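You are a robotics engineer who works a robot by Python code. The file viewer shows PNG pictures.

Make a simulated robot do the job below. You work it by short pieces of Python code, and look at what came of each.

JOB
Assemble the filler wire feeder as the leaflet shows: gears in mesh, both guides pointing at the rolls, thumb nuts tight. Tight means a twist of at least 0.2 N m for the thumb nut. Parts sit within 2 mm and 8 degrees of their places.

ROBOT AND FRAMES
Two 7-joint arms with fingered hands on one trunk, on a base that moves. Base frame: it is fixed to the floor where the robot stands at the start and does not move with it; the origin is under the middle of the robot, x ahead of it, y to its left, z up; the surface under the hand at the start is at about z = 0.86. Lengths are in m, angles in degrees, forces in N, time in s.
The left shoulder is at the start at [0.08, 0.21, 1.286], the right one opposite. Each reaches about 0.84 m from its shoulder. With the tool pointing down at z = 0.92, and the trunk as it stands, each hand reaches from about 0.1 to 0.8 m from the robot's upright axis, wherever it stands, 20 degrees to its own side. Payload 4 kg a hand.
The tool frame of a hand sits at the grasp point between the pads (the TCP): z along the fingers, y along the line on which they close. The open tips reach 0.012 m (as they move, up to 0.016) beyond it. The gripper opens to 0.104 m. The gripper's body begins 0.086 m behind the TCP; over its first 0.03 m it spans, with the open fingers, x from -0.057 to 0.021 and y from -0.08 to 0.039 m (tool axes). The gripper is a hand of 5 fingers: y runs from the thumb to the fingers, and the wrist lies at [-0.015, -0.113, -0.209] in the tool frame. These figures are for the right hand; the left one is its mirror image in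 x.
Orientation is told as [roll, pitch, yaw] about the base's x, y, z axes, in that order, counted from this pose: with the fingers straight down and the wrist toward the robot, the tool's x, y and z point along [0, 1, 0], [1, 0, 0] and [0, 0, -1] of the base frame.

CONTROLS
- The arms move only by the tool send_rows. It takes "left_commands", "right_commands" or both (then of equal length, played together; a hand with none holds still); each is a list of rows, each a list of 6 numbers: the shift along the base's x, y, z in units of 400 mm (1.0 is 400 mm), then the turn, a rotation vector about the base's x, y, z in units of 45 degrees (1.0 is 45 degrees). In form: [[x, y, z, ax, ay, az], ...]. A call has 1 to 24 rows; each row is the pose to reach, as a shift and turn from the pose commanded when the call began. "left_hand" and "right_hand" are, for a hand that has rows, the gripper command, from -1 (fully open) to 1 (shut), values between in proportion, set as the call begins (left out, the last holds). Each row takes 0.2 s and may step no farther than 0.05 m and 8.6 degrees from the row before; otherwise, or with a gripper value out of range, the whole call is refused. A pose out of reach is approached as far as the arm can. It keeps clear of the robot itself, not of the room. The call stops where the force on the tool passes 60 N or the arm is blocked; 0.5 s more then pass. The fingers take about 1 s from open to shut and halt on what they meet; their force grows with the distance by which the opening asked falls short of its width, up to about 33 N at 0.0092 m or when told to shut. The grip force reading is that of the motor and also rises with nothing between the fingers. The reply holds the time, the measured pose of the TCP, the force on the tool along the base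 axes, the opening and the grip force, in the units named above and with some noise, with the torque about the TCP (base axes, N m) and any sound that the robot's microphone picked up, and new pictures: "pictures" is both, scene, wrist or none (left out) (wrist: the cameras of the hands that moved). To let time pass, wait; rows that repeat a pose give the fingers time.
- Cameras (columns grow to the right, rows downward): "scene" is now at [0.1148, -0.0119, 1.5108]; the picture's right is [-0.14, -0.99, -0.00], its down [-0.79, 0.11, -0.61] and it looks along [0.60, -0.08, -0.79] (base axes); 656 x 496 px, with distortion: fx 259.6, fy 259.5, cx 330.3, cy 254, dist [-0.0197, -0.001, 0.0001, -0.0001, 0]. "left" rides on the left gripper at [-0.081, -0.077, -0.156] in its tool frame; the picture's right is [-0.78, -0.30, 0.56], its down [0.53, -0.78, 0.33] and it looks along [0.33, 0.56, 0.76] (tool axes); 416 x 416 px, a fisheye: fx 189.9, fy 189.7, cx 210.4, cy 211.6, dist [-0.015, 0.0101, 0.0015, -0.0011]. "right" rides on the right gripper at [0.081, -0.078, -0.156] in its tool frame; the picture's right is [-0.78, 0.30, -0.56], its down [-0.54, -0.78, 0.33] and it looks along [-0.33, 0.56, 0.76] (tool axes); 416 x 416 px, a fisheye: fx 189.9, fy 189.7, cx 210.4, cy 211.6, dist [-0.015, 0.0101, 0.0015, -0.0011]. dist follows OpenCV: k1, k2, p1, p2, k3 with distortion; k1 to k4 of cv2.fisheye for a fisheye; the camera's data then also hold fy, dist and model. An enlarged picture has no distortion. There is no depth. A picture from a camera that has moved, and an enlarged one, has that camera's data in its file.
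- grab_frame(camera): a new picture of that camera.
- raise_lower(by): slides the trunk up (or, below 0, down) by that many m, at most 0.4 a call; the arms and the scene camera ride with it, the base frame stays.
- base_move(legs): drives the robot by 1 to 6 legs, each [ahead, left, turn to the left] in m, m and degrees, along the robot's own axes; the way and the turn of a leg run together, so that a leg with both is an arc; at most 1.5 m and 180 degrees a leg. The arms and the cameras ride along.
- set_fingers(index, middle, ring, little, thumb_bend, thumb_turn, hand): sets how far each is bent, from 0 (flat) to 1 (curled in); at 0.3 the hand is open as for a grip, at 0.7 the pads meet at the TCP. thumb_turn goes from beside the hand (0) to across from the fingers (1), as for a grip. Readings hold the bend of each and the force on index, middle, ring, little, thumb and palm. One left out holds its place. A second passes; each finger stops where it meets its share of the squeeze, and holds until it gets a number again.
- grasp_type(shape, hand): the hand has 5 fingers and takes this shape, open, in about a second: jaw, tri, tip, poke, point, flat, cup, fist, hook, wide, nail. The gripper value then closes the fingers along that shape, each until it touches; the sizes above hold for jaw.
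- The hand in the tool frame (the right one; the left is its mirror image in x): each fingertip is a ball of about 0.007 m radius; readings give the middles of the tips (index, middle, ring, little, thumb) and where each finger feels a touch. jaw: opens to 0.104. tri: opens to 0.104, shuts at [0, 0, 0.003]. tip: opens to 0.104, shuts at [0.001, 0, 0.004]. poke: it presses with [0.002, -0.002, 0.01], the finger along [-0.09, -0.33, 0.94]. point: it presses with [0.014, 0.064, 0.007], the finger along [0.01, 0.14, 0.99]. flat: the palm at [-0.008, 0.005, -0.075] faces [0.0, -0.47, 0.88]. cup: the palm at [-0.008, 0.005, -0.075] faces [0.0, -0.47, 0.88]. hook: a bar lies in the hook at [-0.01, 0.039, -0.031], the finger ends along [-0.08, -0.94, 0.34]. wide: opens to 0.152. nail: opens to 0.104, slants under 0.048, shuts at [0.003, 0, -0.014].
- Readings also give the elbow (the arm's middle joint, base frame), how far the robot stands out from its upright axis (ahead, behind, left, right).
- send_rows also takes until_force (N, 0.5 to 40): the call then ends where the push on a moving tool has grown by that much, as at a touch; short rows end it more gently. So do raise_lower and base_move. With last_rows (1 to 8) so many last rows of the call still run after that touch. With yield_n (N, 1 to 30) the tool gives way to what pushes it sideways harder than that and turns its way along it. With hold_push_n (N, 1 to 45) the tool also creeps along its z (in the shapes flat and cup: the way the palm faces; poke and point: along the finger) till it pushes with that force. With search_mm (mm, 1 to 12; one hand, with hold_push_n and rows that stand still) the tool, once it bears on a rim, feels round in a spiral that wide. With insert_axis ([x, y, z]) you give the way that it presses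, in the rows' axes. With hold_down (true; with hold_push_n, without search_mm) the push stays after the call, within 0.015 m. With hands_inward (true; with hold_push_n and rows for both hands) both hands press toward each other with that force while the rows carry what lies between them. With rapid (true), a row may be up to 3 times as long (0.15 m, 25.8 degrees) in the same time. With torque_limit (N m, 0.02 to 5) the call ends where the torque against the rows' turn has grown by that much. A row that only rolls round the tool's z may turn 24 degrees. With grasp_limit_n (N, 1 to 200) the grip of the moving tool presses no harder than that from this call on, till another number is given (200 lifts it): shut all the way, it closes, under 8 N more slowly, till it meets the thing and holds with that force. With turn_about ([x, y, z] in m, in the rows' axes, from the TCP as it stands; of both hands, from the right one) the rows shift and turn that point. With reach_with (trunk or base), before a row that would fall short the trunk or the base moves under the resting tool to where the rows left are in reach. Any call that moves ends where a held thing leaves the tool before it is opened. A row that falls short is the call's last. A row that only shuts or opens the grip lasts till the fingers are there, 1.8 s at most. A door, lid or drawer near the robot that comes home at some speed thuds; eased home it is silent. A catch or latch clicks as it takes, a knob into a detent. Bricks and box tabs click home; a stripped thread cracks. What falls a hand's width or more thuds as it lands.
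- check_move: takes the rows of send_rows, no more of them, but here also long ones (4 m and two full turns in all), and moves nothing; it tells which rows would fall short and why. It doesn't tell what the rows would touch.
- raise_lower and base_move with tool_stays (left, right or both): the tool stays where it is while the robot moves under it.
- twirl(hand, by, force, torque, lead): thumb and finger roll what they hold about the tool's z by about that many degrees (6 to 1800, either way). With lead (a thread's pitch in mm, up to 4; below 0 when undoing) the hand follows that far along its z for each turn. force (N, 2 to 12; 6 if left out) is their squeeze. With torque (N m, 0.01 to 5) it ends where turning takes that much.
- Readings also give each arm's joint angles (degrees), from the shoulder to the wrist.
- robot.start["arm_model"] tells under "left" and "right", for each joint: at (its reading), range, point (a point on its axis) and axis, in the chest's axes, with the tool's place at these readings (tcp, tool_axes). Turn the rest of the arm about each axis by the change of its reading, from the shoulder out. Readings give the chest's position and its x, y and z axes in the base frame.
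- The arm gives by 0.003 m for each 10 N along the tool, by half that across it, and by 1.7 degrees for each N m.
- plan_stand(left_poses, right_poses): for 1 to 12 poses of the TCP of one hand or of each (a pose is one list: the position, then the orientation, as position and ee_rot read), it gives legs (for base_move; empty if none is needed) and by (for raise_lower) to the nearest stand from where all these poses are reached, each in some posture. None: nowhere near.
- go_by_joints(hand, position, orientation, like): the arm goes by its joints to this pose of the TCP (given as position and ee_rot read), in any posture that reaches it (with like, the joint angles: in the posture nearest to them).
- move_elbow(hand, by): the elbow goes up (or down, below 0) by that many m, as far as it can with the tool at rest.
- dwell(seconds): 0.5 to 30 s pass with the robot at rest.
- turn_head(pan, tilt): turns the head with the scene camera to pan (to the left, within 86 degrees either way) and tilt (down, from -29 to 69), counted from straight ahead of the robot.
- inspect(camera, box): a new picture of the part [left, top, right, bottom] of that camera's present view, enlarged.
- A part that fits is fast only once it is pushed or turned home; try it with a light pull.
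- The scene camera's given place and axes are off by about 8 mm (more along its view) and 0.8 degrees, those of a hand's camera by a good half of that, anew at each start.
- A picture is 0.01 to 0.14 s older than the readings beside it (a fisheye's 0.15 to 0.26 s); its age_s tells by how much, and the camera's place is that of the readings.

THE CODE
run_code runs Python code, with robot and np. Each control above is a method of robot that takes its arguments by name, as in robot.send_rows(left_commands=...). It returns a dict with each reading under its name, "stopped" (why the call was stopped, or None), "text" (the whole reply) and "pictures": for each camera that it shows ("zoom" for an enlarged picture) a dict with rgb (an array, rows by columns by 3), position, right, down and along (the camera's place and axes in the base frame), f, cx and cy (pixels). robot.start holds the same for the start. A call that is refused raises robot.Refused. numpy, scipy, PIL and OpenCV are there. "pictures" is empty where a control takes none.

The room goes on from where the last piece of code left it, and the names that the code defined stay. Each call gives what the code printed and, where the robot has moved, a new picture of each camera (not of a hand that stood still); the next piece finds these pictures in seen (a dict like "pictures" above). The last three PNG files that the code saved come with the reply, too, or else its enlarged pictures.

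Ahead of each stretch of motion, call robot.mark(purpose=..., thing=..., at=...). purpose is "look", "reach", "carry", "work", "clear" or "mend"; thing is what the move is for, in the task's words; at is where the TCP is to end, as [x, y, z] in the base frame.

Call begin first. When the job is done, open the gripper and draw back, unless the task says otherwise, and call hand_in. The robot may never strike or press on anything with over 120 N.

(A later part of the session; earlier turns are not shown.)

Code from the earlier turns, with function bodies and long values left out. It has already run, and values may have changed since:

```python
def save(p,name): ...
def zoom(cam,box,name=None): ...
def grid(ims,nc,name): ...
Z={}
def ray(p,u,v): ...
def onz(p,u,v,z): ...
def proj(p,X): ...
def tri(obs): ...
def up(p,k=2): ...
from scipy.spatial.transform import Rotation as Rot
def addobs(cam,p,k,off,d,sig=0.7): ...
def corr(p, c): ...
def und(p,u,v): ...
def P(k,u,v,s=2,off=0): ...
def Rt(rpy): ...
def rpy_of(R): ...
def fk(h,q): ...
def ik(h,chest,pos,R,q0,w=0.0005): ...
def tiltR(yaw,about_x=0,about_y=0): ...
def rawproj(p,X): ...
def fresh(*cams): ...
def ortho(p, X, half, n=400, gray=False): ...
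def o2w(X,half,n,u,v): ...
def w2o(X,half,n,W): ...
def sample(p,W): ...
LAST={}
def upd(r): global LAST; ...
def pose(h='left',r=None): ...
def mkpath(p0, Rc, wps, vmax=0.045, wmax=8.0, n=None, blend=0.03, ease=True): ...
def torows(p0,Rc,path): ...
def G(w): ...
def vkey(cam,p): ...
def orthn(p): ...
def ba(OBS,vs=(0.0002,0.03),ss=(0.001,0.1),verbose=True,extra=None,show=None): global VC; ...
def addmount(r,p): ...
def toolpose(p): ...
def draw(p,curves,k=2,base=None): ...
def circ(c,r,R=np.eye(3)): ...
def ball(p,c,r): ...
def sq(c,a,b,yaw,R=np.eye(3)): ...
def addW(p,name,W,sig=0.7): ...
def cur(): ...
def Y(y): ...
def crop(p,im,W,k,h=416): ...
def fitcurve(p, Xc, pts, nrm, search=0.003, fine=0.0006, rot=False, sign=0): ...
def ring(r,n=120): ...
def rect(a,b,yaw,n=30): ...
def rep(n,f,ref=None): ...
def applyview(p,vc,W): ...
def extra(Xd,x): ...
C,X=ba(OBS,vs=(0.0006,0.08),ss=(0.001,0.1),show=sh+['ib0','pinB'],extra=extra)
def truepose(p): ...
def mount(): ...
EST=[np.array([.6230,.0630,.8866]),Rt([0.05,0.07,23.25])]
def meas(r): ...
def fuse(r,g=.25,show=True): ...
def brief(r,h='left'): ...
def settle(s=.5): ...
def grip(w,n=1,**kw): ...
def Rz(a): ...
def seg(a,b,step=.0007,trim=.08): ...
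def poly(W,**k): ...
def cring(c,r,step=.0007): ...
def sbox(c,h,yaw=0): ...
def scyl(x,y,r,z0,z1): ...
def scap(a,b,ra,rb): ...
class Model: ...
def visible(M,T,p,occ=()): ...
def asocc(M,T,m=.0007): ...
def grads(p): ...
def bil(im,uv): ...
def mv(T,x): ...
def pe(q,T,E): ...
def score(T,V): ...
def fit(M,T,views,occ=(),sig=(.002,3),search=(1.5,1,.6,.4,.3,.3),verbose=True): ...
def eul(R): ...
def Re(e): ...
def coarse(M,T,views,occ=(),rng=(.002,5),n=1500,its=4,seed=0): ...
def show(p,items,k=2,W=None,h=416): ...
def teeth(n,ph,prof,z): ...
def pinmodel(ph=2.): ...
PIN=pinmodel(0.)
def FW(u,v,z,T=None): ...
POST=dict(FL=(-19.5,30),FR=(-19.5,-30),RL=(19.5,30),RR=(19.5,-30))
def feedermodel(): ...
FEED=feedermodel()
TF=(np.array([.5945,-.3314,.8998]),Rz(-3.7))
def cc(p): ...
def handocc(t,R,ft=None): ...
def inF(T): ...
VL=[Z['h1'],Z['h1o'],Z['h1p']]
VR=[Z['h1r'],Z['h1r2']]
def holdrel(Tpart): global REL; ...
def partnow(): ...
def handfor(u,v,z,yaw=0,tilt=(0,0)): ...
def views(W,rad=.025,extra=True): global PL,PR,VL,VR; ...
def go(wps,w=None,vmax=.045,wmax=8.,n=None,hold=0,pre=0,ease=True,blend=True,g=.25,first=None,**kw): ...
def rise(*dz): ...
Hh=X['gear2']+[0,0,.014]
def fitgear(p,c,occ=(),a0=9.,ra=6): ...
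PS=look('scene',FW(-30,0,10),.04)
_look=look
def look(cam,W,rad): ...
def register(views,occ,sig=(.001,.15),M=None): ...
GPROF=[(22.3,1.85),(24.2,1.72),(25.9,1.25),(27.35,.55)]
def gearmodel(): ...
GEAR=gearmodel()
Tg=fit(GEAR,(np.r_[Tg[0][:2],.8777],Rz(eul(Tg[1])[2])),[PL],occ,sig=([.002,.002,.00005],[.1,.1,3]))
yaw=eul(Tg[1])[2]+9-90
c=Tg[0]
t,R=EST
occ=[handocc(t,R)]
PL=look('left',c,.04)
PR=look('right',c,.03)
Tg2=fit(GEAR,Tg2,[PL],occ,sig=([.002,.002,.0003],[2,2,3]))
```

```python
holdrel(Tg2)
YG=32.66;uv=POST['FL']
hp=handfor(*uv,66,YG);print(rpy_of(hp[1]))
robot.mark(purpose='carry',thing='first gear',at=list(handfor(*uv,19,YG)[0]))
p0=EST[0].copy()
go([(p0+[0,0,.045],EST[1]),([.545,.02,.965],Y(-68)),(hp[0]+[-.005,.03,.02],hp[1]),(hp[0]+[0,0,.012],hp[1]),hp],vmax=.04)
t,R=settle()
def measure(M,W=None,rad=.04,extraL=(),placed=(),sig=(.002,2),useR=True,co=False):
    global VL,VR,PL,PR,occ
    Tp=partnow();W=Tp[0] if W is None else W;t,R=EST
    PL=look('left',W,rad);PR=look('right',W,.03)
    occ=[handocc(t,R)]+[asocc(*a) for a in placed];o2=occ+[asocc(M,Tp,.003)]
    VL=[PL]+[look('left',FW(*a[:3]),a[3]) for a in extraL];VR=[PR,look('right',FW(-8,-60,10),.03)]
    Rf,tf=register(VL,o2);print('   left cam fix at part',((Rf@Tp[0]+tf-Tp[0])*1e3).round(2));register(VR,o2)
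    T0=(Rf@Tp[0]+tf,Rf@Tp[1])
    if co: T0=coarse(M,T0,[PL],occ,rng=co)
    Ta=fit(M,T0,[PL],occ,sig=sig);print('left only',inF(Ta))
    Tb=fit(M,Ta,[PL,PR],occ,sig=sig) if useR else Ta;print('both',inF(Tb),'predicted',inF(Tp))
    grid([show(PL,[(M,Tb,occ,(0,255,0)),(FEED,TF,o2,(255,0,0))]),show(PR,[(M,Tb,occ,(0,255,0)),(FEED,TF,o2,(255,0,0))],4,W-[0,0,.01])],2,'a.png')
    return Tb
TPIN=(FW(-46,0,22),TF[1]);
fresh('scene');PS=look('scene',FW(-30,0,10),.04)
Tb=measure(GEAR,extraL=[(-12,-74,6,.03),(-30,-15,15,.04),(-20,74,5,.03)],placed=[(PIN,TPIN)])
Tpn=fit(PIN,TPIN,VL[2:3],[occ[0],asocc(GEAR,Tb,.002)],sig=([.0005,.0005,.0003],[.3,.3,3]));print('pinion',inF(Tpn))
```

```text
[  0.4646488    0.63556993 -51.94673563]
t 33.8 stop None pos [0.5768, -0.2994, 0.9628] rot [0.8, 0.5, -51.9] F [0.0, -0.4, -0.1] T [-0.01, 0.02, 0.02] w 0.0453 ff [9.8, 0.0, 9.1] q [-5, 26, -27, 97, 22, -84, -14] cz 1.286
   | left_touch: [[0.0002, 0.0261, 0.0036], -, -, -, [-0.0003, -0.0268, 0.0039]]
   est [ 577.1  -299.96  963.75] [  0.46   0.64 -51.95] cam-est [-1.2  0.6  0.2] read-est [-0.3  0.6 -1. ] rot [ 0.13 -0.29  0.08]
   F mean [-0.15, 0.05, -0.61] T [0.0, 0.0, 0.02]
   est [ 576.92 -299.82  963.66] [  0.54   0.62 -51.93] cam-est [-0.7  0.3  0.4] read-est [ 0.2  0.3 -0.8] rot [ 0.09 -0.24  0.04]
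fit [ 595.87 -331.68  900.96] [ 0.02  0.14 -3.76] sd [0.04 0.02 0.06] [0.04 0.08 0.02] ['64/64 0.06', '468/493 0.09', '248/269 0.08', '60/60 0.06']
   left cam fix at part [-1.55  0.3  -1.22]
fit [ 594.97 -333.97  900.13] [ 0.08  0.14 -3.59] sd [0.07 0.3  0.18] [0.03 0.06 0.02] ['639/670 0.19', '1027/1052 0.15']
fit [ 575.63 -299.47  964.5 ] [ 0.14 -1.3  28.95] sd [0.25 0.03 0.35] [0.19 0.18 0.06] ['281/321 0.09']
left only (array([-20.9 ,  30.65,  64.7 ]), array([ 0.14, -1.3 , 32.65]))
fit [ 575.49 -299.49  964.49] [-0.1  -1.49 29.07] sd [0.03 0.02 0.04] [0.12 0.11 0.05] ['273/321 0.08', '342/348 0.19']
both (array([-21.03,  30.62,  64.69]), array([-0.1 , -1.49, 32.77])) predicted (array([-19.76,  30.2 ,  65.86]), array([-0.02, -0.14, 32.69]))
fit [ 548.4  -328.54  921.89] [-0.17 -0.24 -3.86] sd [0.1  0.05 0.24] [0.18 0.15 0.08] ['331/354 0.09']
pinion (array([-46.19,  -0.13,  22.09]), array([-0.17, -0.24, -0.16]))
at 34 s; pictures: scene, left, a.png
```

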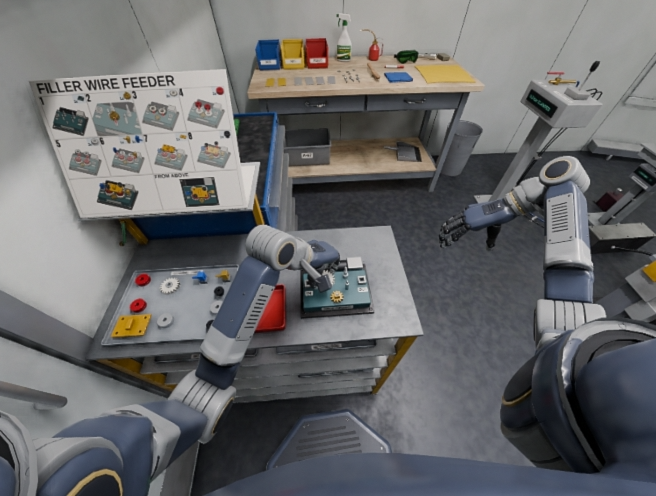

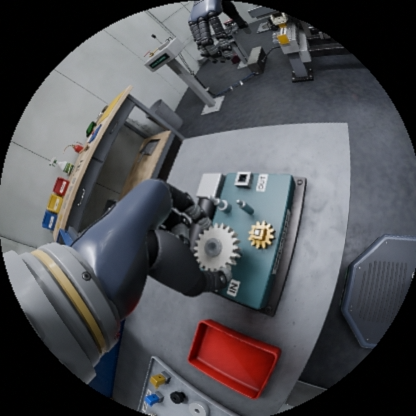

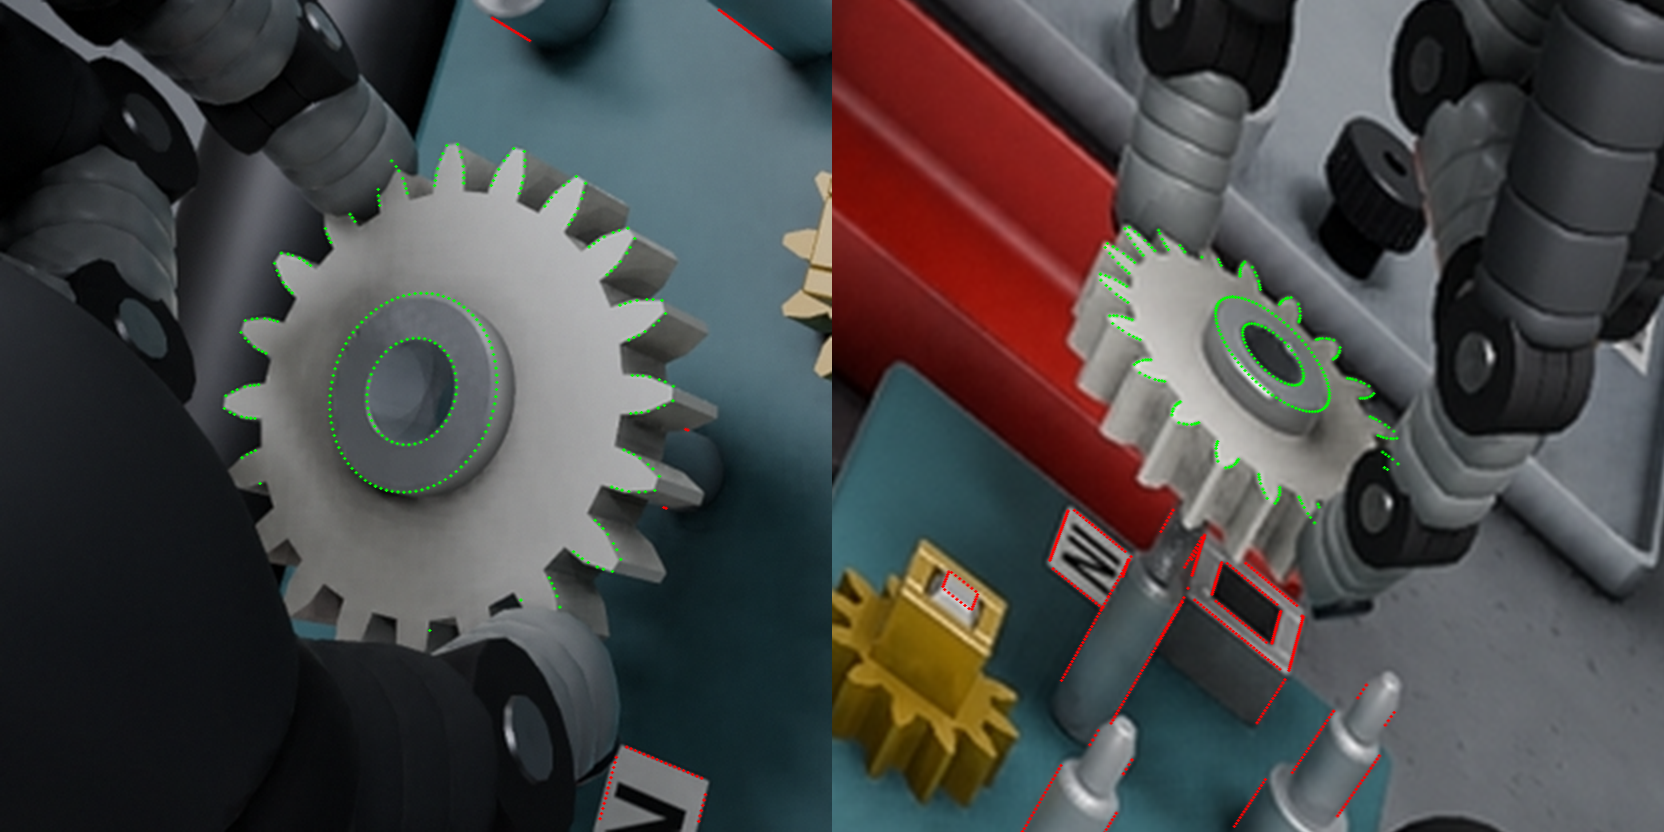

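```python
holdrel(Tb)
go([handfor(*uv,62,YG),handfor(*uv,15.3,YG)],vmax=.004,wmax=1.5,until_force=3.5)
t,R=settle();print(inF(partnow()))
Tb=measure(GEAR,extraL=[(-12,-74,6,.03),(-30,-15,15,.04),(-20,74,5,.03)],placed=[(PIN,TPIN)])
```

```text
t 36.8 stop stopped in row 10 (left hand): the force on the tool changed by as much as was asked; the commanded pose now lies on the row's line, as far along as the tool got pos [0.5785, -0.3005, 0.9379] rot [-0.8, 0.6, -51.9] F [-1.6, -0.6, -0.6] T [0.0, 0.03, 0.01] w 0.0453 ff [9.8, 0.1, 9.9] q [-5, 24, -26, 93, 23, -80, -16] cz 1.286
   | left_touch: [[0.0002, 0.0255, 0.0039], -, -, -, [-0.0002, -0.028, 0.0039]]
   | stopped in row 10 (left hand): the force on the tool changed by as much as was asked; the commanded pose now lies on the row's line, as far along as the tool got
   est [ 578.32 -300.48  914.19] [ -0.86   0.93 -52.04] cam-est [ 0.1  0.8 23.4] read-est [ 0.2 -0.  23.7] rot [-0.18 -0.18  0.12]
   F mean [-1.76, -0.37, -1.03] T [-0.03, 0.05, -0.07]
   est [ 578.47 -300.09  937.74] [ -0.83   0.69 -51.92] cam-est [-0.   0.4  0.2] read-est [ 0.  -0.4  0.6] rot [ 0.02 -0.07  0.01]
(array([-19.38,  30.4 ,  38.85]), array([-0.24, -0.07, 32.78]))
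fit [ 594.6  -331.52  900.  ] [-0.07  0.11 -3.71] sd [0.07 0.05 0.13] [0.05 0.07 0.02] ['68/75 0.12', '443/469 0.08', '229/244 0.08', '31/31 0.06']
   left cam fix at part [-0.18  0.07 -0.2 ]
fit [ 595.02 -333.98  900.23] [ 0.21  0.12 -3.59] sd [0.08 0.31 0.22] [0.1  0.08 0.03] ['482/515 0.19', '650/670 0.15']
fit [ 575.95 -299.55  940.51] [ 1.45 -2.06 29.21] sd [0.28 0.04 0.43] [0.27 0.26 0.08] ['199/319 0.09']
left only (array([-20.57,  30.58,  40.71]), array([ 1.45, -2.06, 32.91]))
fit [ 575.54 -299.53  941.29] [ 1.35 -1.94 29.01] sd [0.04 0.03 0.05] [0.2  0.17 0.08] ['198/323 0.11', '269/360 0.32']
both (array([-20.98,  30.58,  41.49]), array([ 1.35, -1.94, 32.71])) predicted (array([-19.38,  30.4 ,  38.85]), array([-0.24, -0.07, 32.78]))
at 37 s; pictures: scene, left, a.png
```

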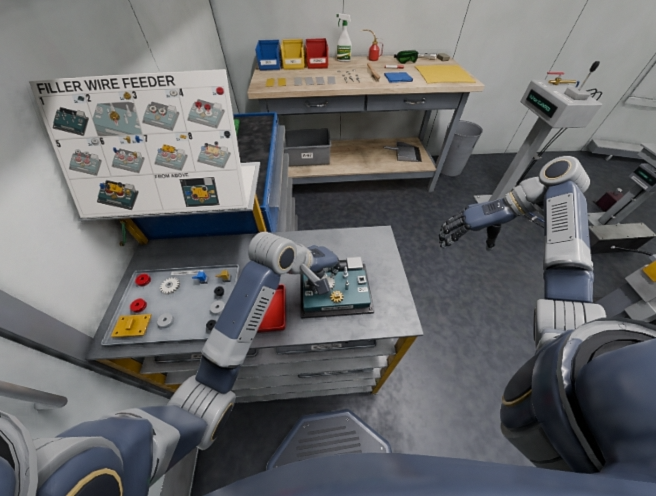

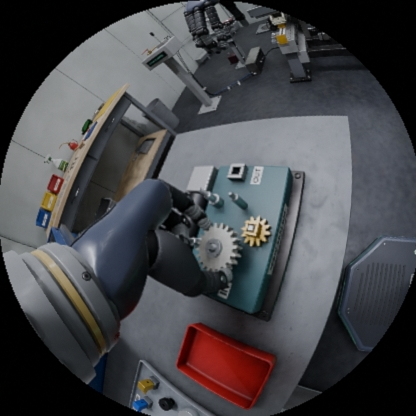

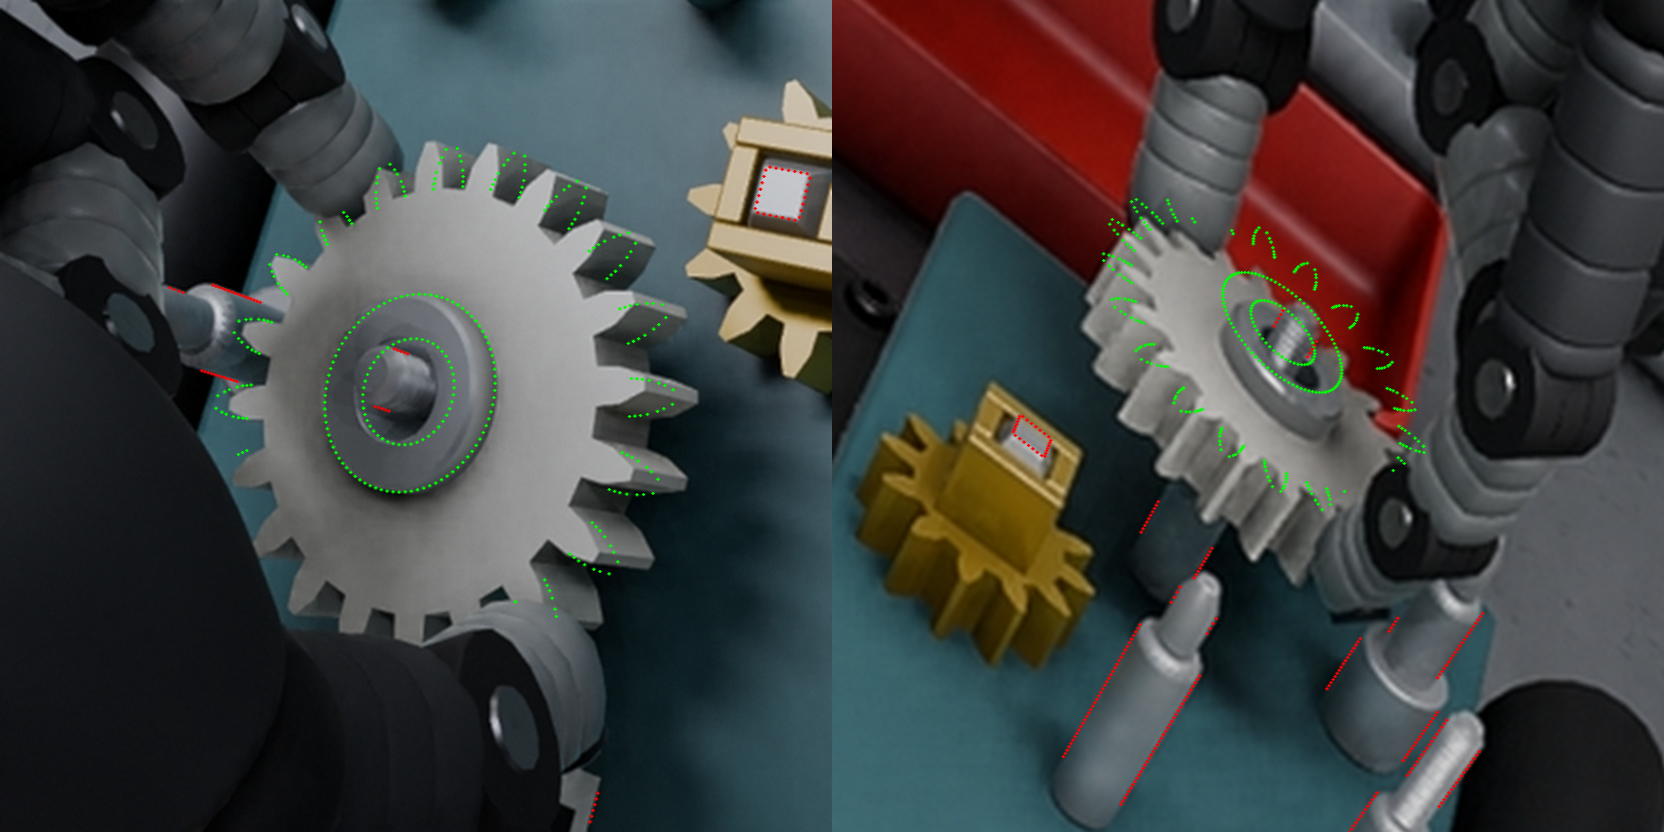

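```python
ax=EST[1][:,1];best=[]
Tp=partnow()
for a in range(-20,21,2):
    Ra=Rot.from_rotvec(ax*np.radians(a)).as_matrix();piv=EST[0]+EST[1]@[0,0,.0037];T=(piv+Ra@(Tp[0]-piv),Ra@Tp[1])
    T=coarse(GEAR,T,[PL,PR],occ,rng=(.0008,1),n=150,its=1);best.append((score(T,[(p,cc(p),visible(GEAR,T,p,occ)) for p in (PL,PR)])/sum(len(visible(GEAR,T,p,occ)) for p in (PL,PR)),a,T))
print([(a,round(s,2)) for s,a,_ in best]);T=max(best,key=lambda b:b[0])[2]
Tb=fit(GEAR,T,[PL,PR],occ);print(inF(Tb),'bottom',inF((Tb[0]+Tb[1]@[0,0,-.014],Tb[1]))[0],'in tool',EST[1].T@(Tb[0]-EST[0])*1e3)
grid([show(PL,[(GEAR,Tb,occ,(0,255,0))]),show(PR,[(GEAR,Tb,occ,(0,255,0))],4,Tb[0]-[0,0,.01])],2,'a.png')
```

```text
[(-20, np.float64(2.56)), (-18, np.float64(2.97)), (-16, np.float64(3.07)), (-14, np.float64(3.54)), (-12, np.float64(3.93)), (-10, np.float64(4.02)), (-8, np.float64(4.24)), (-6, np.float64(4.28)), (-4, np.float64(4.22)), (-2, np.float64(3.95)), (0, np.float64(3.37)), (2, np.float64(3.29)), (4, np.float64(2.98)), (6, np.float64(2.92)), (8, np.float64(2.85)), (10, np.float64(2.77)), (12, np.float64(2.71)), (14, np.float64(2.75)), (16, np.float64(2.92)), (18, np.float64(2.95)), (20, np.float64(2.87))]
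fit [ 578.3  -299.59  939.15] [-1.37  5.82 29.55] sd [0.04 0.02 0.04] [0.12 0.11 0.05] ['273/313 0.10', '311/340 0.20']
(array([-18.22,  30.7 ,  39.35]), array([-1.37,  5.82, 33.25])) bottom [-19.22  29.64  25.43] in tool [ 0.15934679 -0.51341204 -1.40634137]
at 37 s; pictures: a.png
```

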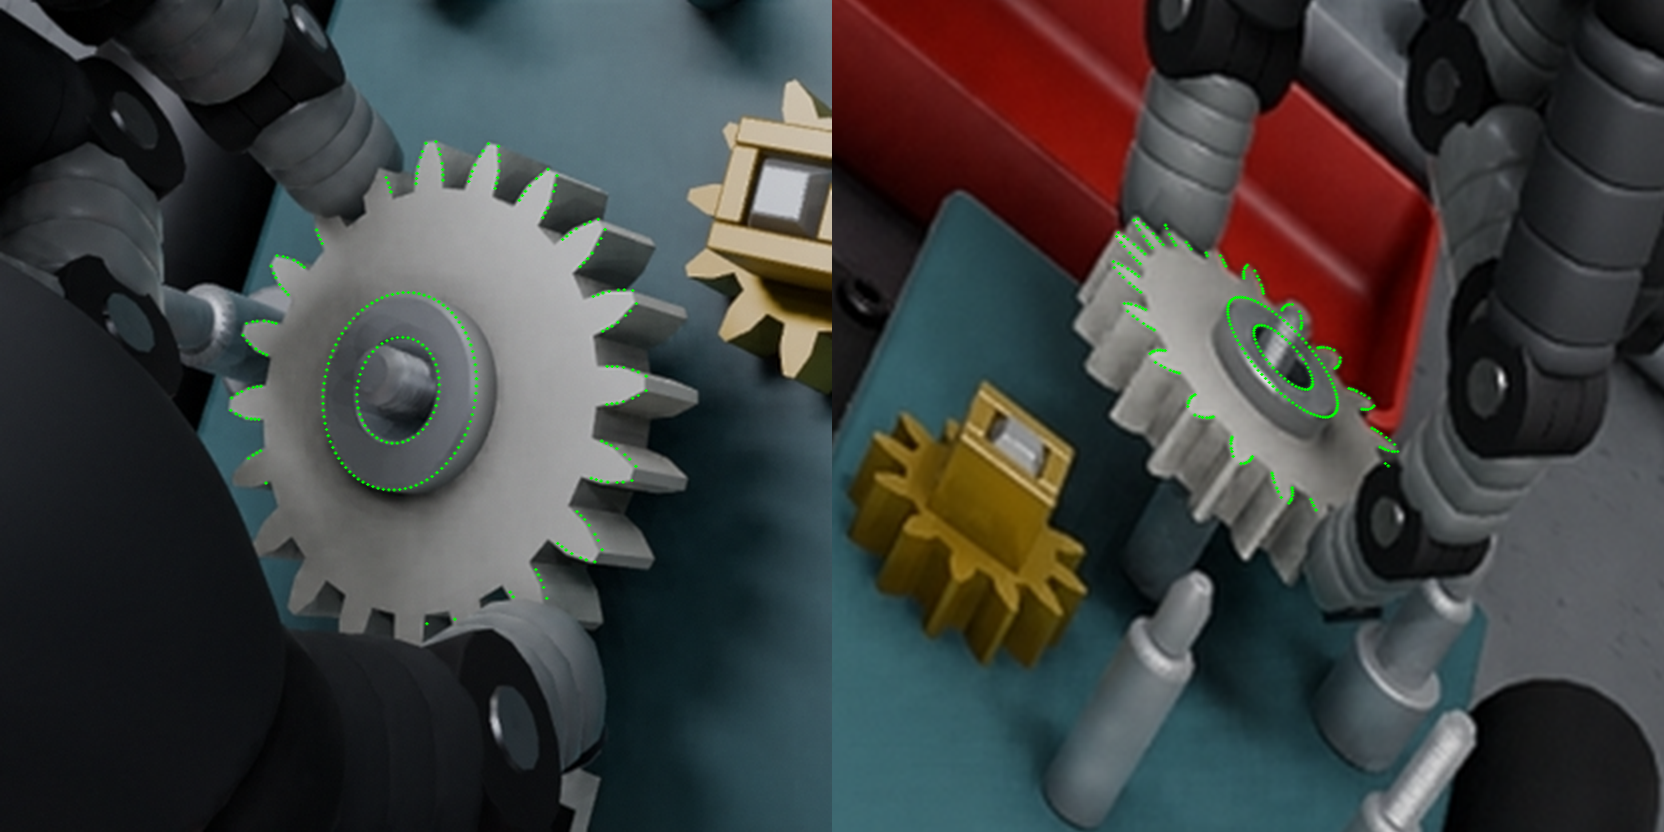

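```python
d=TF[1]@np.array([-1.2,-.4,0])*1e-3;p0=EST[0].copy();Rn=Rz(-.5)@EST[1]
go([(p0+d+[0,0,-.001],Rn),(p0+d+[0,0,-.0235],Rn)],vmax=.003,until_force=5)
t,R=settle();print(inF(partnow()))
Tb=measure(GEAR,extraL=[(-12,-74,6,.03),(-30,-15,15,.04),(-20,74,5,.03)],placed=[(PIN,TPIN)],co=(.001,[3,3,1]))
```

```text
t 39.8 stop None pos [0.5784, -0.3009, 0.9154] rot [-0.9, 0.8, -52.5] F [0.4, -1.1, 0.4] T [0.01, -0.02, 0.02] w 0.0449 ff [10.6, 0.0, 9.5] q [-4, 22, -27, 91, 23, -76, -18] cz 1.286
   | left_touch: [[0.0002, 0.0261, 0.0036], -, -, -, [0.0005, -0.028, 0.0046]]
   est [ 577.24 -300.41  914.24] [ -0.83   0.69 -52.42] cam-est [ 1.5 -0.6 -0.4] read-est [ 1.2 -0.5  1.2] rot [ 0.09  0.09 -0.05]
   F mean [-0.57, -0.93, -0.07] T [0.02, -0.01, 0.0]
   est [ 577.57 -300.55  914.33] [ -0.83   0.72 -52.43] cam-est [ 1.1 -0.5 -0.4] read-est [ 0.8 -0.4  1.1] rot [ 0.06  0.07 -0.03]
(array([-19.99,  29.8 ,  15.52]), array([-0.19, -0.05, 32.26]))
fit [ 595.   -331.83  900.24] [-0.1   0.1  -3.76] sd [0.06 0.04 0.1 ] [0.05 0.07 0.03] ['113/115 0.08', '410/448 0.07', '275/294 0.08']
   left cam fix at part [-0.56  0.39 -0.42]
fit [ 594.88 -334.28  900.38] [ 0.07  0.09 -3.61] sd [0.07 0.29 0.18] [0.03 0.06 0.02] ['816/877 0.18', '831/886 0.15']
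fit [ 576.73 -299.95  916.26] [-0.99  1.39 26.84] sd [0.24 0.04 0.35] [0.2  0.18 0.07] ['267/318 0.09']
left only (array([-19.76,  30.24,  16.46]), array([-0.99,  1.39, 30.54]))
fit [ 577.22 -300.03  915.48] [-1.13  1.23 26.85] sd [0.03 0.02 0.04] [0.13 0.13 0.06] ['260/313 0.08', '269/312 0.18']
both (array([-19.27,  30.19,  15.68]), array([-1.13,  1.23, 30.55])) predicted (array([-19.99,  29.8 ,  15.52]), array([-0.19, -0.05, 32.26]))
at 40 s; pictures: scene, left, a.png
```

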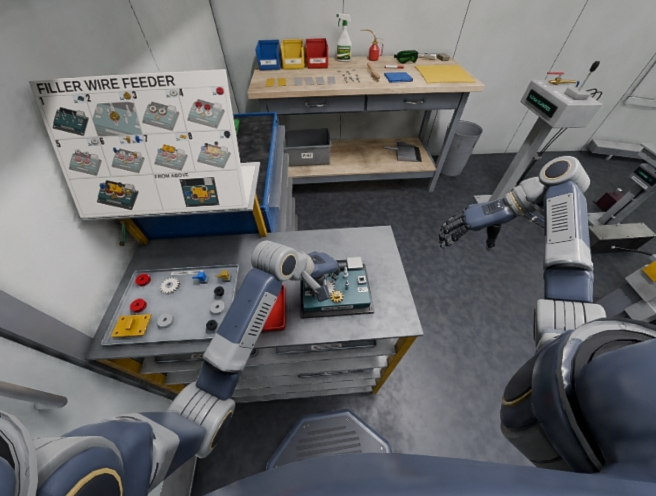

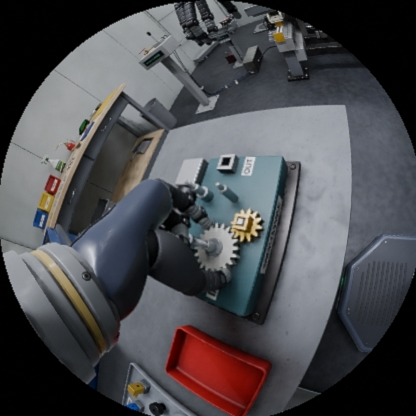

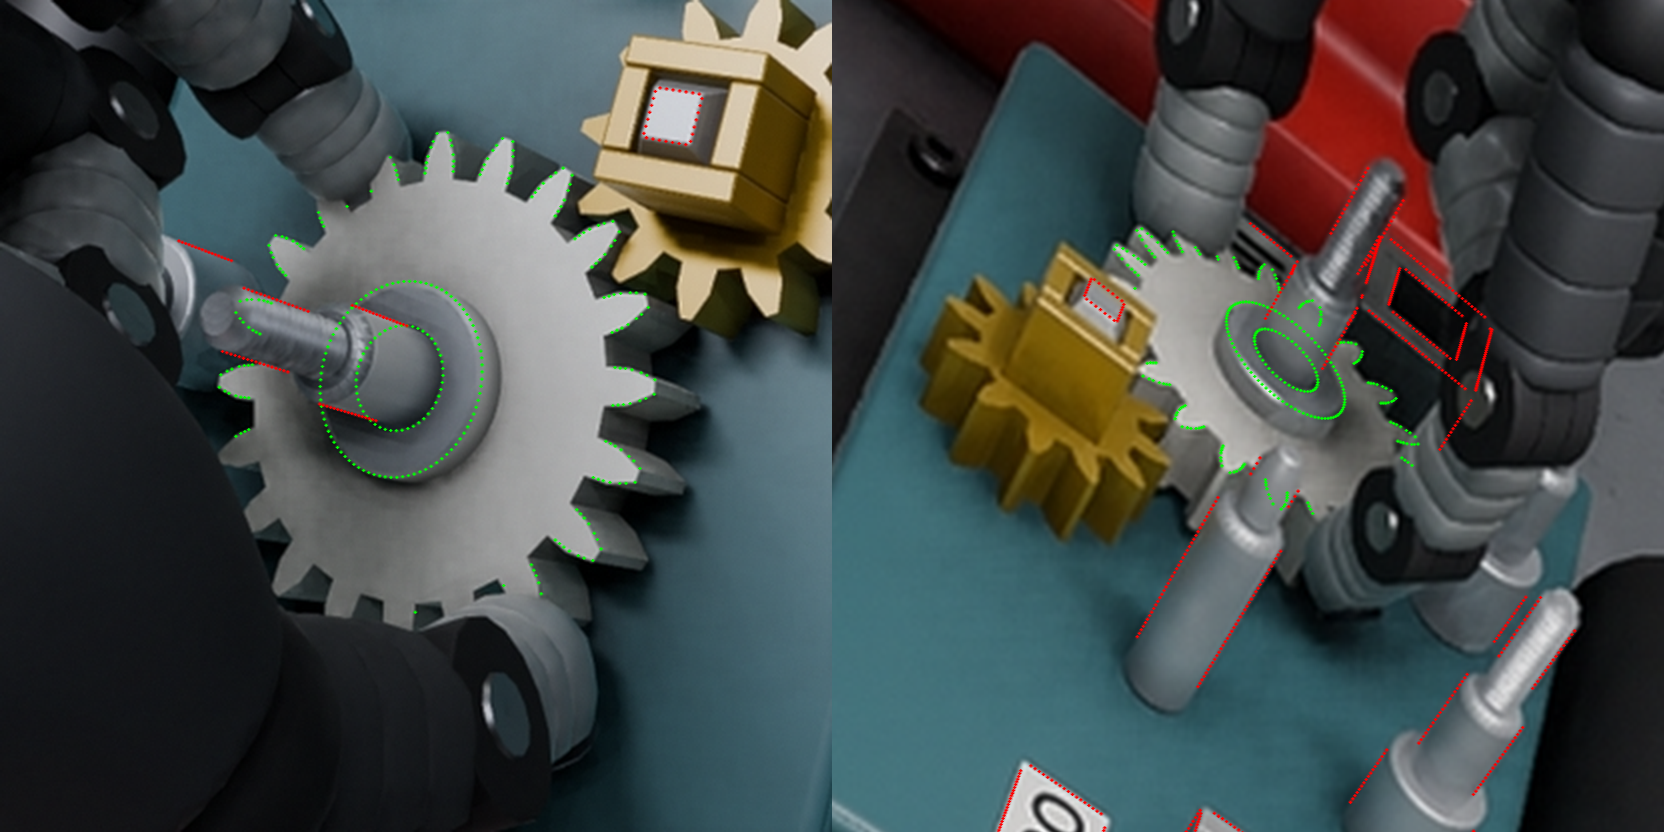

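```python
fresh('scene');PS=look('scene',X['gear1'],.04)
Tg1=fitgear([PS],X['gear1'],(),9,6)
ph=eul(Tg1[1])[2];cands=[(ph+9+18*k) for k in range(-3,5)];print(np.round(cands,1))
yaw=min(cands,key=lambda a:abs(a-32));print(yaw)
rim=[onz(cc(Z['t1']),u,v,.874) for u,v in ((300,62),(640,43))];print('rear rim',np.round(rim,4))
save(show(PS,[(GEAR,Tg1,(),(255,0,0))],3,X['gear1'],300),'a.png')
Hh=np.r_[X['gear1'][:2]+[.0005,0],.8905]
robot.mark(purpose='clear',thing='first gear',at=list(EST[0]+[0,0,.05]))
go([(EST[0]+[0,0,.052],EST[1])],w=.060,pre=1,first=rise(.002,.01),vmax=.025,ease=False)
```

```text
fit [673.58 148.07 877.54] [ 0.04 -0.07 14.23] sd [0.34 0.31 0.47] [0.12 0.12 0.09] ['415/417 0.15']
[-30.8 -12.8   5.2  23.2  41.2  59.2  77.2  95.2]
23.23
rear rim [[0.737  0.2243 0.874 ]
 [0.7304 0.1259 0.874 ]]
t 42.6 stop None pos [0.5764, -0.3001, 0.9672] rot [-0.9, 0.8, -52.5] F [0.2, 0.4, 0.7] T [-0.02, -0.01, 0.01] w 0.0613 ff [0.1, 0.0, 0.0] q [-5, 27, -26, 96, 24, -85, -14] cz 1.286
   est [ 577.82 -300.65  966.42] [ -0.84   0.74 -52.44] cam-est [-1.1  0.2  1.2] read-est [-1.4  0.6  0.8] rot [-0.02  0.06 -0.  ]
at 43 s; pictures: scene, left, a.png
```

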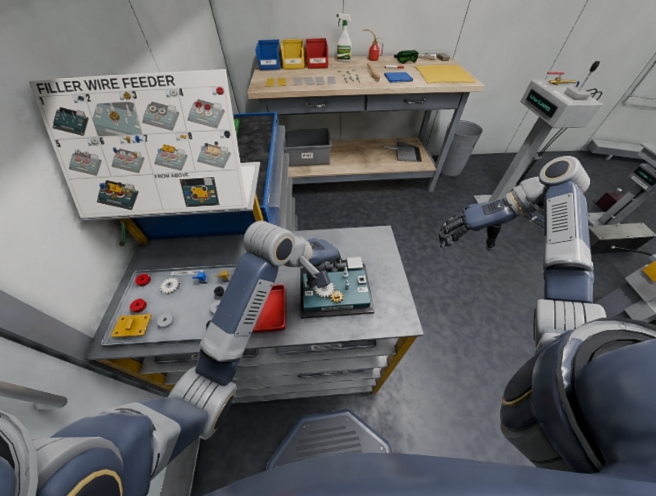

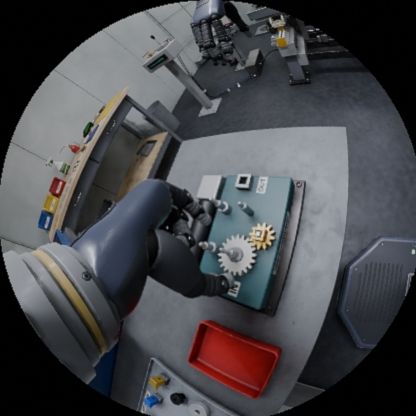

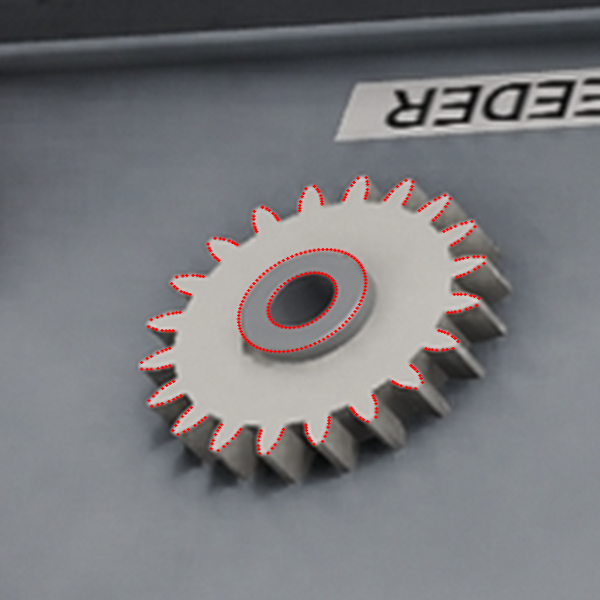

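```python
robot.mark(purpose='reach',thing='second gear',at=list(X['gear1']-[0,0,.002]))
go([([.585,-.20,.975],Y(-35)),([.62,.07,.945],Y(15)),(Hh+[0,0,.028],Y(yaw)),(Hh,Y(yaw))],w=.064,vmax=.045)
t,R=settle();occ=[handocc(t,R)]
PL=look('left',X['gear1'],.04)
Tg=fitgear([PL],X['gear1'],occ,ph,1.5);Tg=fit(GEAR,(np.r_[Tg[0][:2],.8777],Rz(eul(Tg[1])[2])),[PL],occ,sig=([.002,.002,.00005],[.1,.1,3]));print('in tool',R.T@(Tg[0]-t)*1e3)
save(show(PL,[(GEAR,Tg,occ,(255,0,0))],1),'a.png')
```

```text
t 45.6 stop None pos [0.6742, 0.1493, 0.8903] rot [0.0, 0.1, 23.1] F [0.9, 0.1, 0.5] T [0.0, 0.01, 0.0] w 0.0648 ff [0.0, 0.0, 0.0] q [25, 26, -1, 78, 1, -67, -2] cz 1.2854
   est [673.97 148.33 890.5 ] [ 0.    0.   23.23] cam-est [-1.1  0.8  1.6] read-est [ 0.2  1.  -0.2] rot [-0.04  0.14 -0.1 ]
   F mean [0.3, 0.18, -0.18] T [0.01, 0.02, 0.02]
   est [673.87 148.54 890.67] [ 0.    0.04 23.2 ] cam-est [-1.1 -0.3  0.4] read-est [ 0.7  0.4 -0.4] rot [ 0.07  0.11 -0.22]
fit [673.46 147.55 878.09] [-0.03 -0.03 14.35] sd [0.06 0.15 0.24] [0.1  0.1  0.04] ['384/413 0.08']
fit [673.55 147.77 877.71] [-0.01 -0.04 14.37] sd [0.02 0.04 0.05] [0.08 0.08 0.04] ['385/414 0.08']
in tool [-0.62093924 -0.54190452 12.97485346]
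at 46 s; pictures: scene, left, a.png
```

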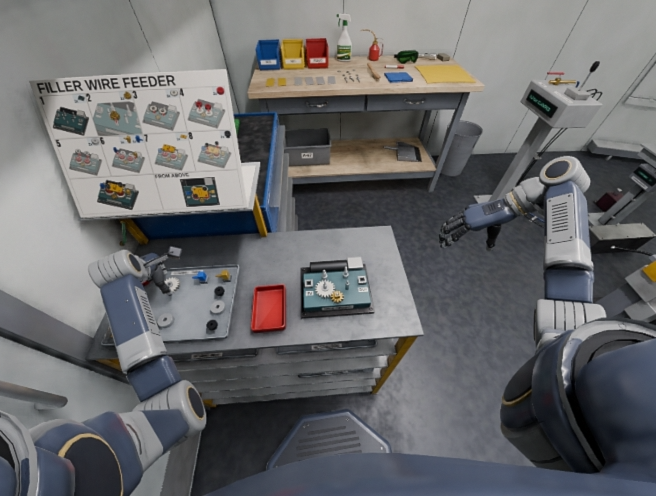

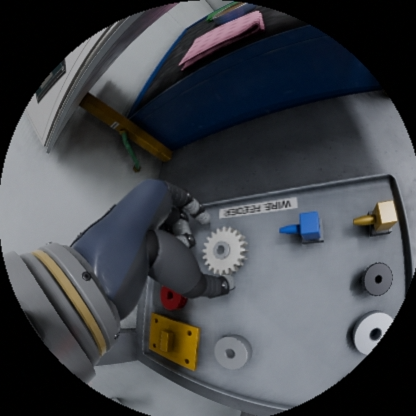

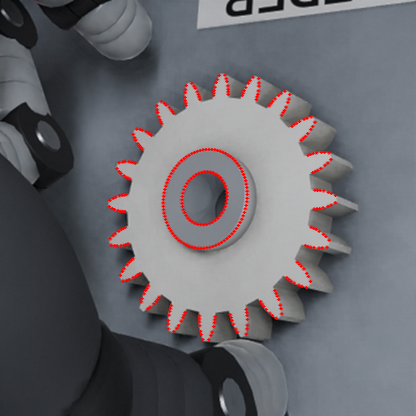

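```python
Z['g_b']=look('left',X['blue']+[0,.008,-.012],.025);Z['g_y']=look('left',X['yel']+[0,.008,-.012],.025);Z['g_c']=look('left',[.553,.21,.88],.05)
c=Tg[0];yaw=eul(Tg[1])[2]+9
go([(np.r_[c[:2],.8755],Y(yaw))],vmax=.004,until_force=2.5)
r=grip(0,grasp_limit_n=10)
t,R=EST;occ=[handocc(t,R)]
PL=look('left',c,.04)
Tg2=fit(GEAR,Tg,[PL],occ,sig=([.002,.002,.0003],[2,2,3]));print('in tool',R.T@(Tg2[0]-t)*1e3)
grid([show(PL,[(GEAR,Tg2,occ,(255,0,0))],1),Z['g_b']['rgb'],Z['g_y']['rgb'],Z['g_c']['rgb']],4,'a.png')
```

```text
t 47.7 stop None pos [0.674, 0.147, 0.876] rot [0.1, 0.0, 23.0] F [-0.3, -0.1, 1.5] T [0.02, -0.05, -0.01] w 0.0647 ff [1.1, 0.0, 0.0] q [25, 25, -1, 76, 1, -64, -2] cz 1.2854
   | left_touch: [[-0.0036, 0.0427, 0.0117], -, -, -, -]
   est [673.55 147.77 875.5 ] [ 0.    0.   23.37] cam-est [ 0.1 -0.7  0. ] read-est [ 0.5 -0.8  0.5] rot [ 0.08  0.09 -0.34]
t 49.0 stop None pos [0.6743, 0.1475, 0.8762] rot [0.1, -0.1, 22.9] F [1.1, -0.6, 3.0] T [0.02, -0.11, 0.0] w 0.048 ff [7.1, 0.0, 4.6] q [25, 25, -1, 76, 1, -64, -2] cz 1.2854
   | left_mean force: [0.5, -0.06, 1.34]
   | left_touch: [[-0.0007, 0.03, 0.0071], -, -, -, [0.0001, -0.0269, 0.003]]
   est [673.61 147.59 875.57] [ 0.03  0.01 23.29] cam-est [0.3 0.1 0.2] read-est [ 0.7 -0.1  0.6] rot [ 0.1  -0.03 -0.29]
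   tips [0.0002, 0.0307, 0.0039] [-0.0005, -0.0317, 0.003]
fit [674.07 148.3  877.67] [-0.92  0.05 14.38] sd [0.07 0.15 0.22] [0.2  0.19 0.07] ['284/313 0.08']
in tool [ 0.47079258  0.6938921  -2.10476884]
at 49 s; pictures: scene, left, a.png
```

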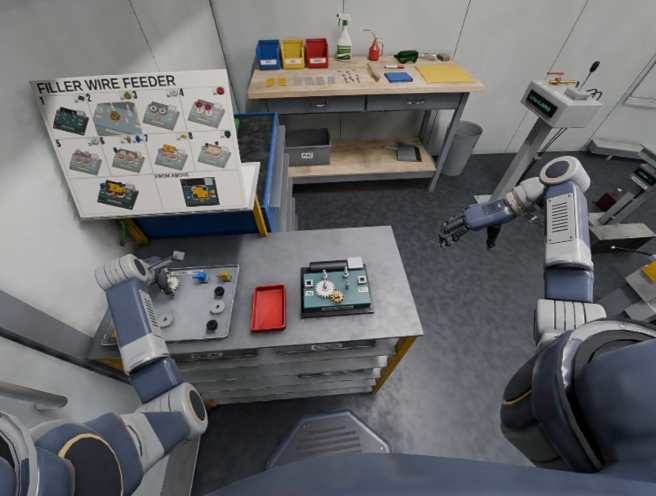

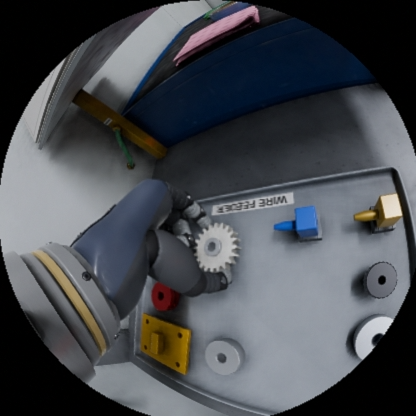

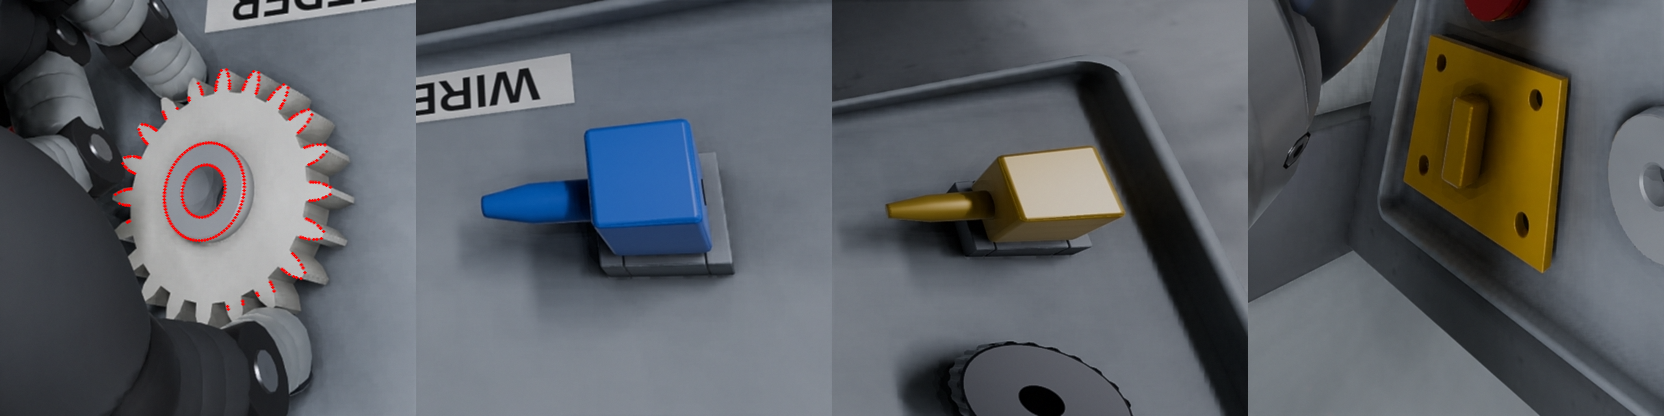

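```python
fresh('scene');PS=look('scene',FW(-25,0,10),.06)
TG1=(FW(*POST['FL'],14),TF[1]@Rz(31))
register([PS],[asocc(PIN,TPIN),asocc(GEAR,TG1)])
TG1=fit(GEAR,TG1,[PS],[asocc(FEED,TF),asocc(PIN,TPIN)],sig=([.0005,.0005,.0005],[.2,.2,3]));print('gear',inF(TG1))
TPIN=fit(PIN,TPIN,[PS],[],sig=([.0005,.0005,.0005],[.2,.2,3]));print('pinion',inF(TPIN))
save(show(PS,[(GEAR,TG1,(),(255,0,0)),(PIN,TPIN,(),(0,255,0))],3,FW(-25,10,10),300),'b.png')
pa=inF(TPIN)[1][2]
cl=-48.54;gap=pa-45;tooth=cl+180-(gap-cl)*.6;print('tooth',tooth%18)
holdrel(Tg2);uv=POST['FR']
YG=min([tooth%18+18*k for k in range(-2,4)],key=lambda a:abs(rpy_of(handfor(*uv,60,a)[1])[2]-27));hp=handfor(*uv,58,YG);print(YG,rpy_of(hp[1]))
robot.mark(purpose='carry',thing='second gear',at=list(handfor(*uv,15,YG)[0]))
p0=EST[0].copy()
go([(p0+[0,0,.035],EST[1]),([.62,.07,.945],Y(24)),([.585,-.26,.99],hp[1]),(hp[0]+[0,0,.035],hp[1]),hp],vmax=.04,first=rise(.001,.002,.006))
t,R=settle()
PLACED=[(PIN,TPIN),(GEAR,TG1)]
Tb=measure(GEAR,extraL=[(-12,-74,6,.03),(19,-30,25,.03)],placed=PLACED,co=(.0007,[2,2,1]))
```

```text
fit [ 593.69 -331.85  900.75] [ 0.04 -0.05 -3.71] sd [0.12 0.03 0.19] [0.06 0.11 0.04] ['1039/1076 0.14']
fit [ 577.03 -299.89  914.1 ] [-0.02 -0.06 27.1 ] sd [0.25 0.05 0.42] [0.17 0.16 0.09] ['356/357 0.14']
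gear (array([-19.47,  30.31,  14.3 ]), array([-0.02, -0.06, 30.8 ]))
fit [ 548.31 -328.48  921.83] [-0.04 -0.06 -3.67] sd [0.24 0.07 0.43] [0.18 0.18 0.17] ['341/357 0.18']
pinion (array([-46.28,  -0.07,  22.03]), array([-0.04, -0.06,  0.03]))
tooth 3.318000000000012
21.318000000000012 [ 0.92296766 -0.18331389 26.52570307]
t 53.5 stop None pos [0.5722, -0.3623, 0.9561] rot [1.1, -0.2, 26.5] F [-0.4, -0.3, -0.1] T [0.0, 0.04, 0.01] w 0.0456 ff [12.3, 0.1, 10.3] q [-38, 40, -25, 74, -22, -106, 77] cz 1.2859
   | left_touch: [[0.0004, 0.0271, 0.004], -, -, -, [0.0002, -0.0274, 0.0024]]
   est [ 572.68 -360.78  955.69] [ 0.92 -0.18 26.53] cam-est [ 0.7 -2.4 -0.4] read-est [-0.5 -1.5  0.4] rot [ 0.1   0.05 -0.04]
   F mean [-0.04, -0.14, -0.18] T [0.0, 0.0, -0.01]
   est [ 572.71 -361.27  955.69] [ 0.95 -0.18 26.52] cam-est [ 0.9 -2.  -0.2] read-est [-0.2 -1.1  0.5] rot [ 0.05  0.03 -0.03]
fit [ 595.19 -330.13  899.94] [ 0.39 -0.08 -3.72] sd [0.05 0.08 0.14] [0.06 0.06 0.02] ['193/485 0.08', '356/392 0.08', '224/242 0.06']
   left cam fix at part [-0.57 -0.89  0.1 ]
fit [ 594.95 -333.74  900.24] [ 0.16  0.11 -3.56] sd [0.08 0.31 0.19] [0.04 0.07 0.03] ['599/617 0.14', '620/635 0.12']
fit [ 573.11 -361.65  957.23] [ 0.23 -0.41 17.02] sd [0.08 0.24 0.34] [0.2  0.18 0.06] ['284/309 0.08']
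left only (array([-19.4 , -31.57,  57.43]), array([ 0.23, -0.41, 20.72]))
fit [ 573.1  -361.62  957.2 ] [ 0.42 -0.4  17.02] sd [0.03 0.06 0.07] [0.12 0.13 0.06] ['278/309 0.08', '327/339 0.15']
both (array([-19.4 , -31.54,  57.4 ]), array([ 0.42, -0.4 , 20.72])) predicted (array([-19.33, -30.87,  58.05]), array([ 0.04,  0.01, 21.3 ]))
at 54 s; pictures: scene, left, b.png, a.png
```

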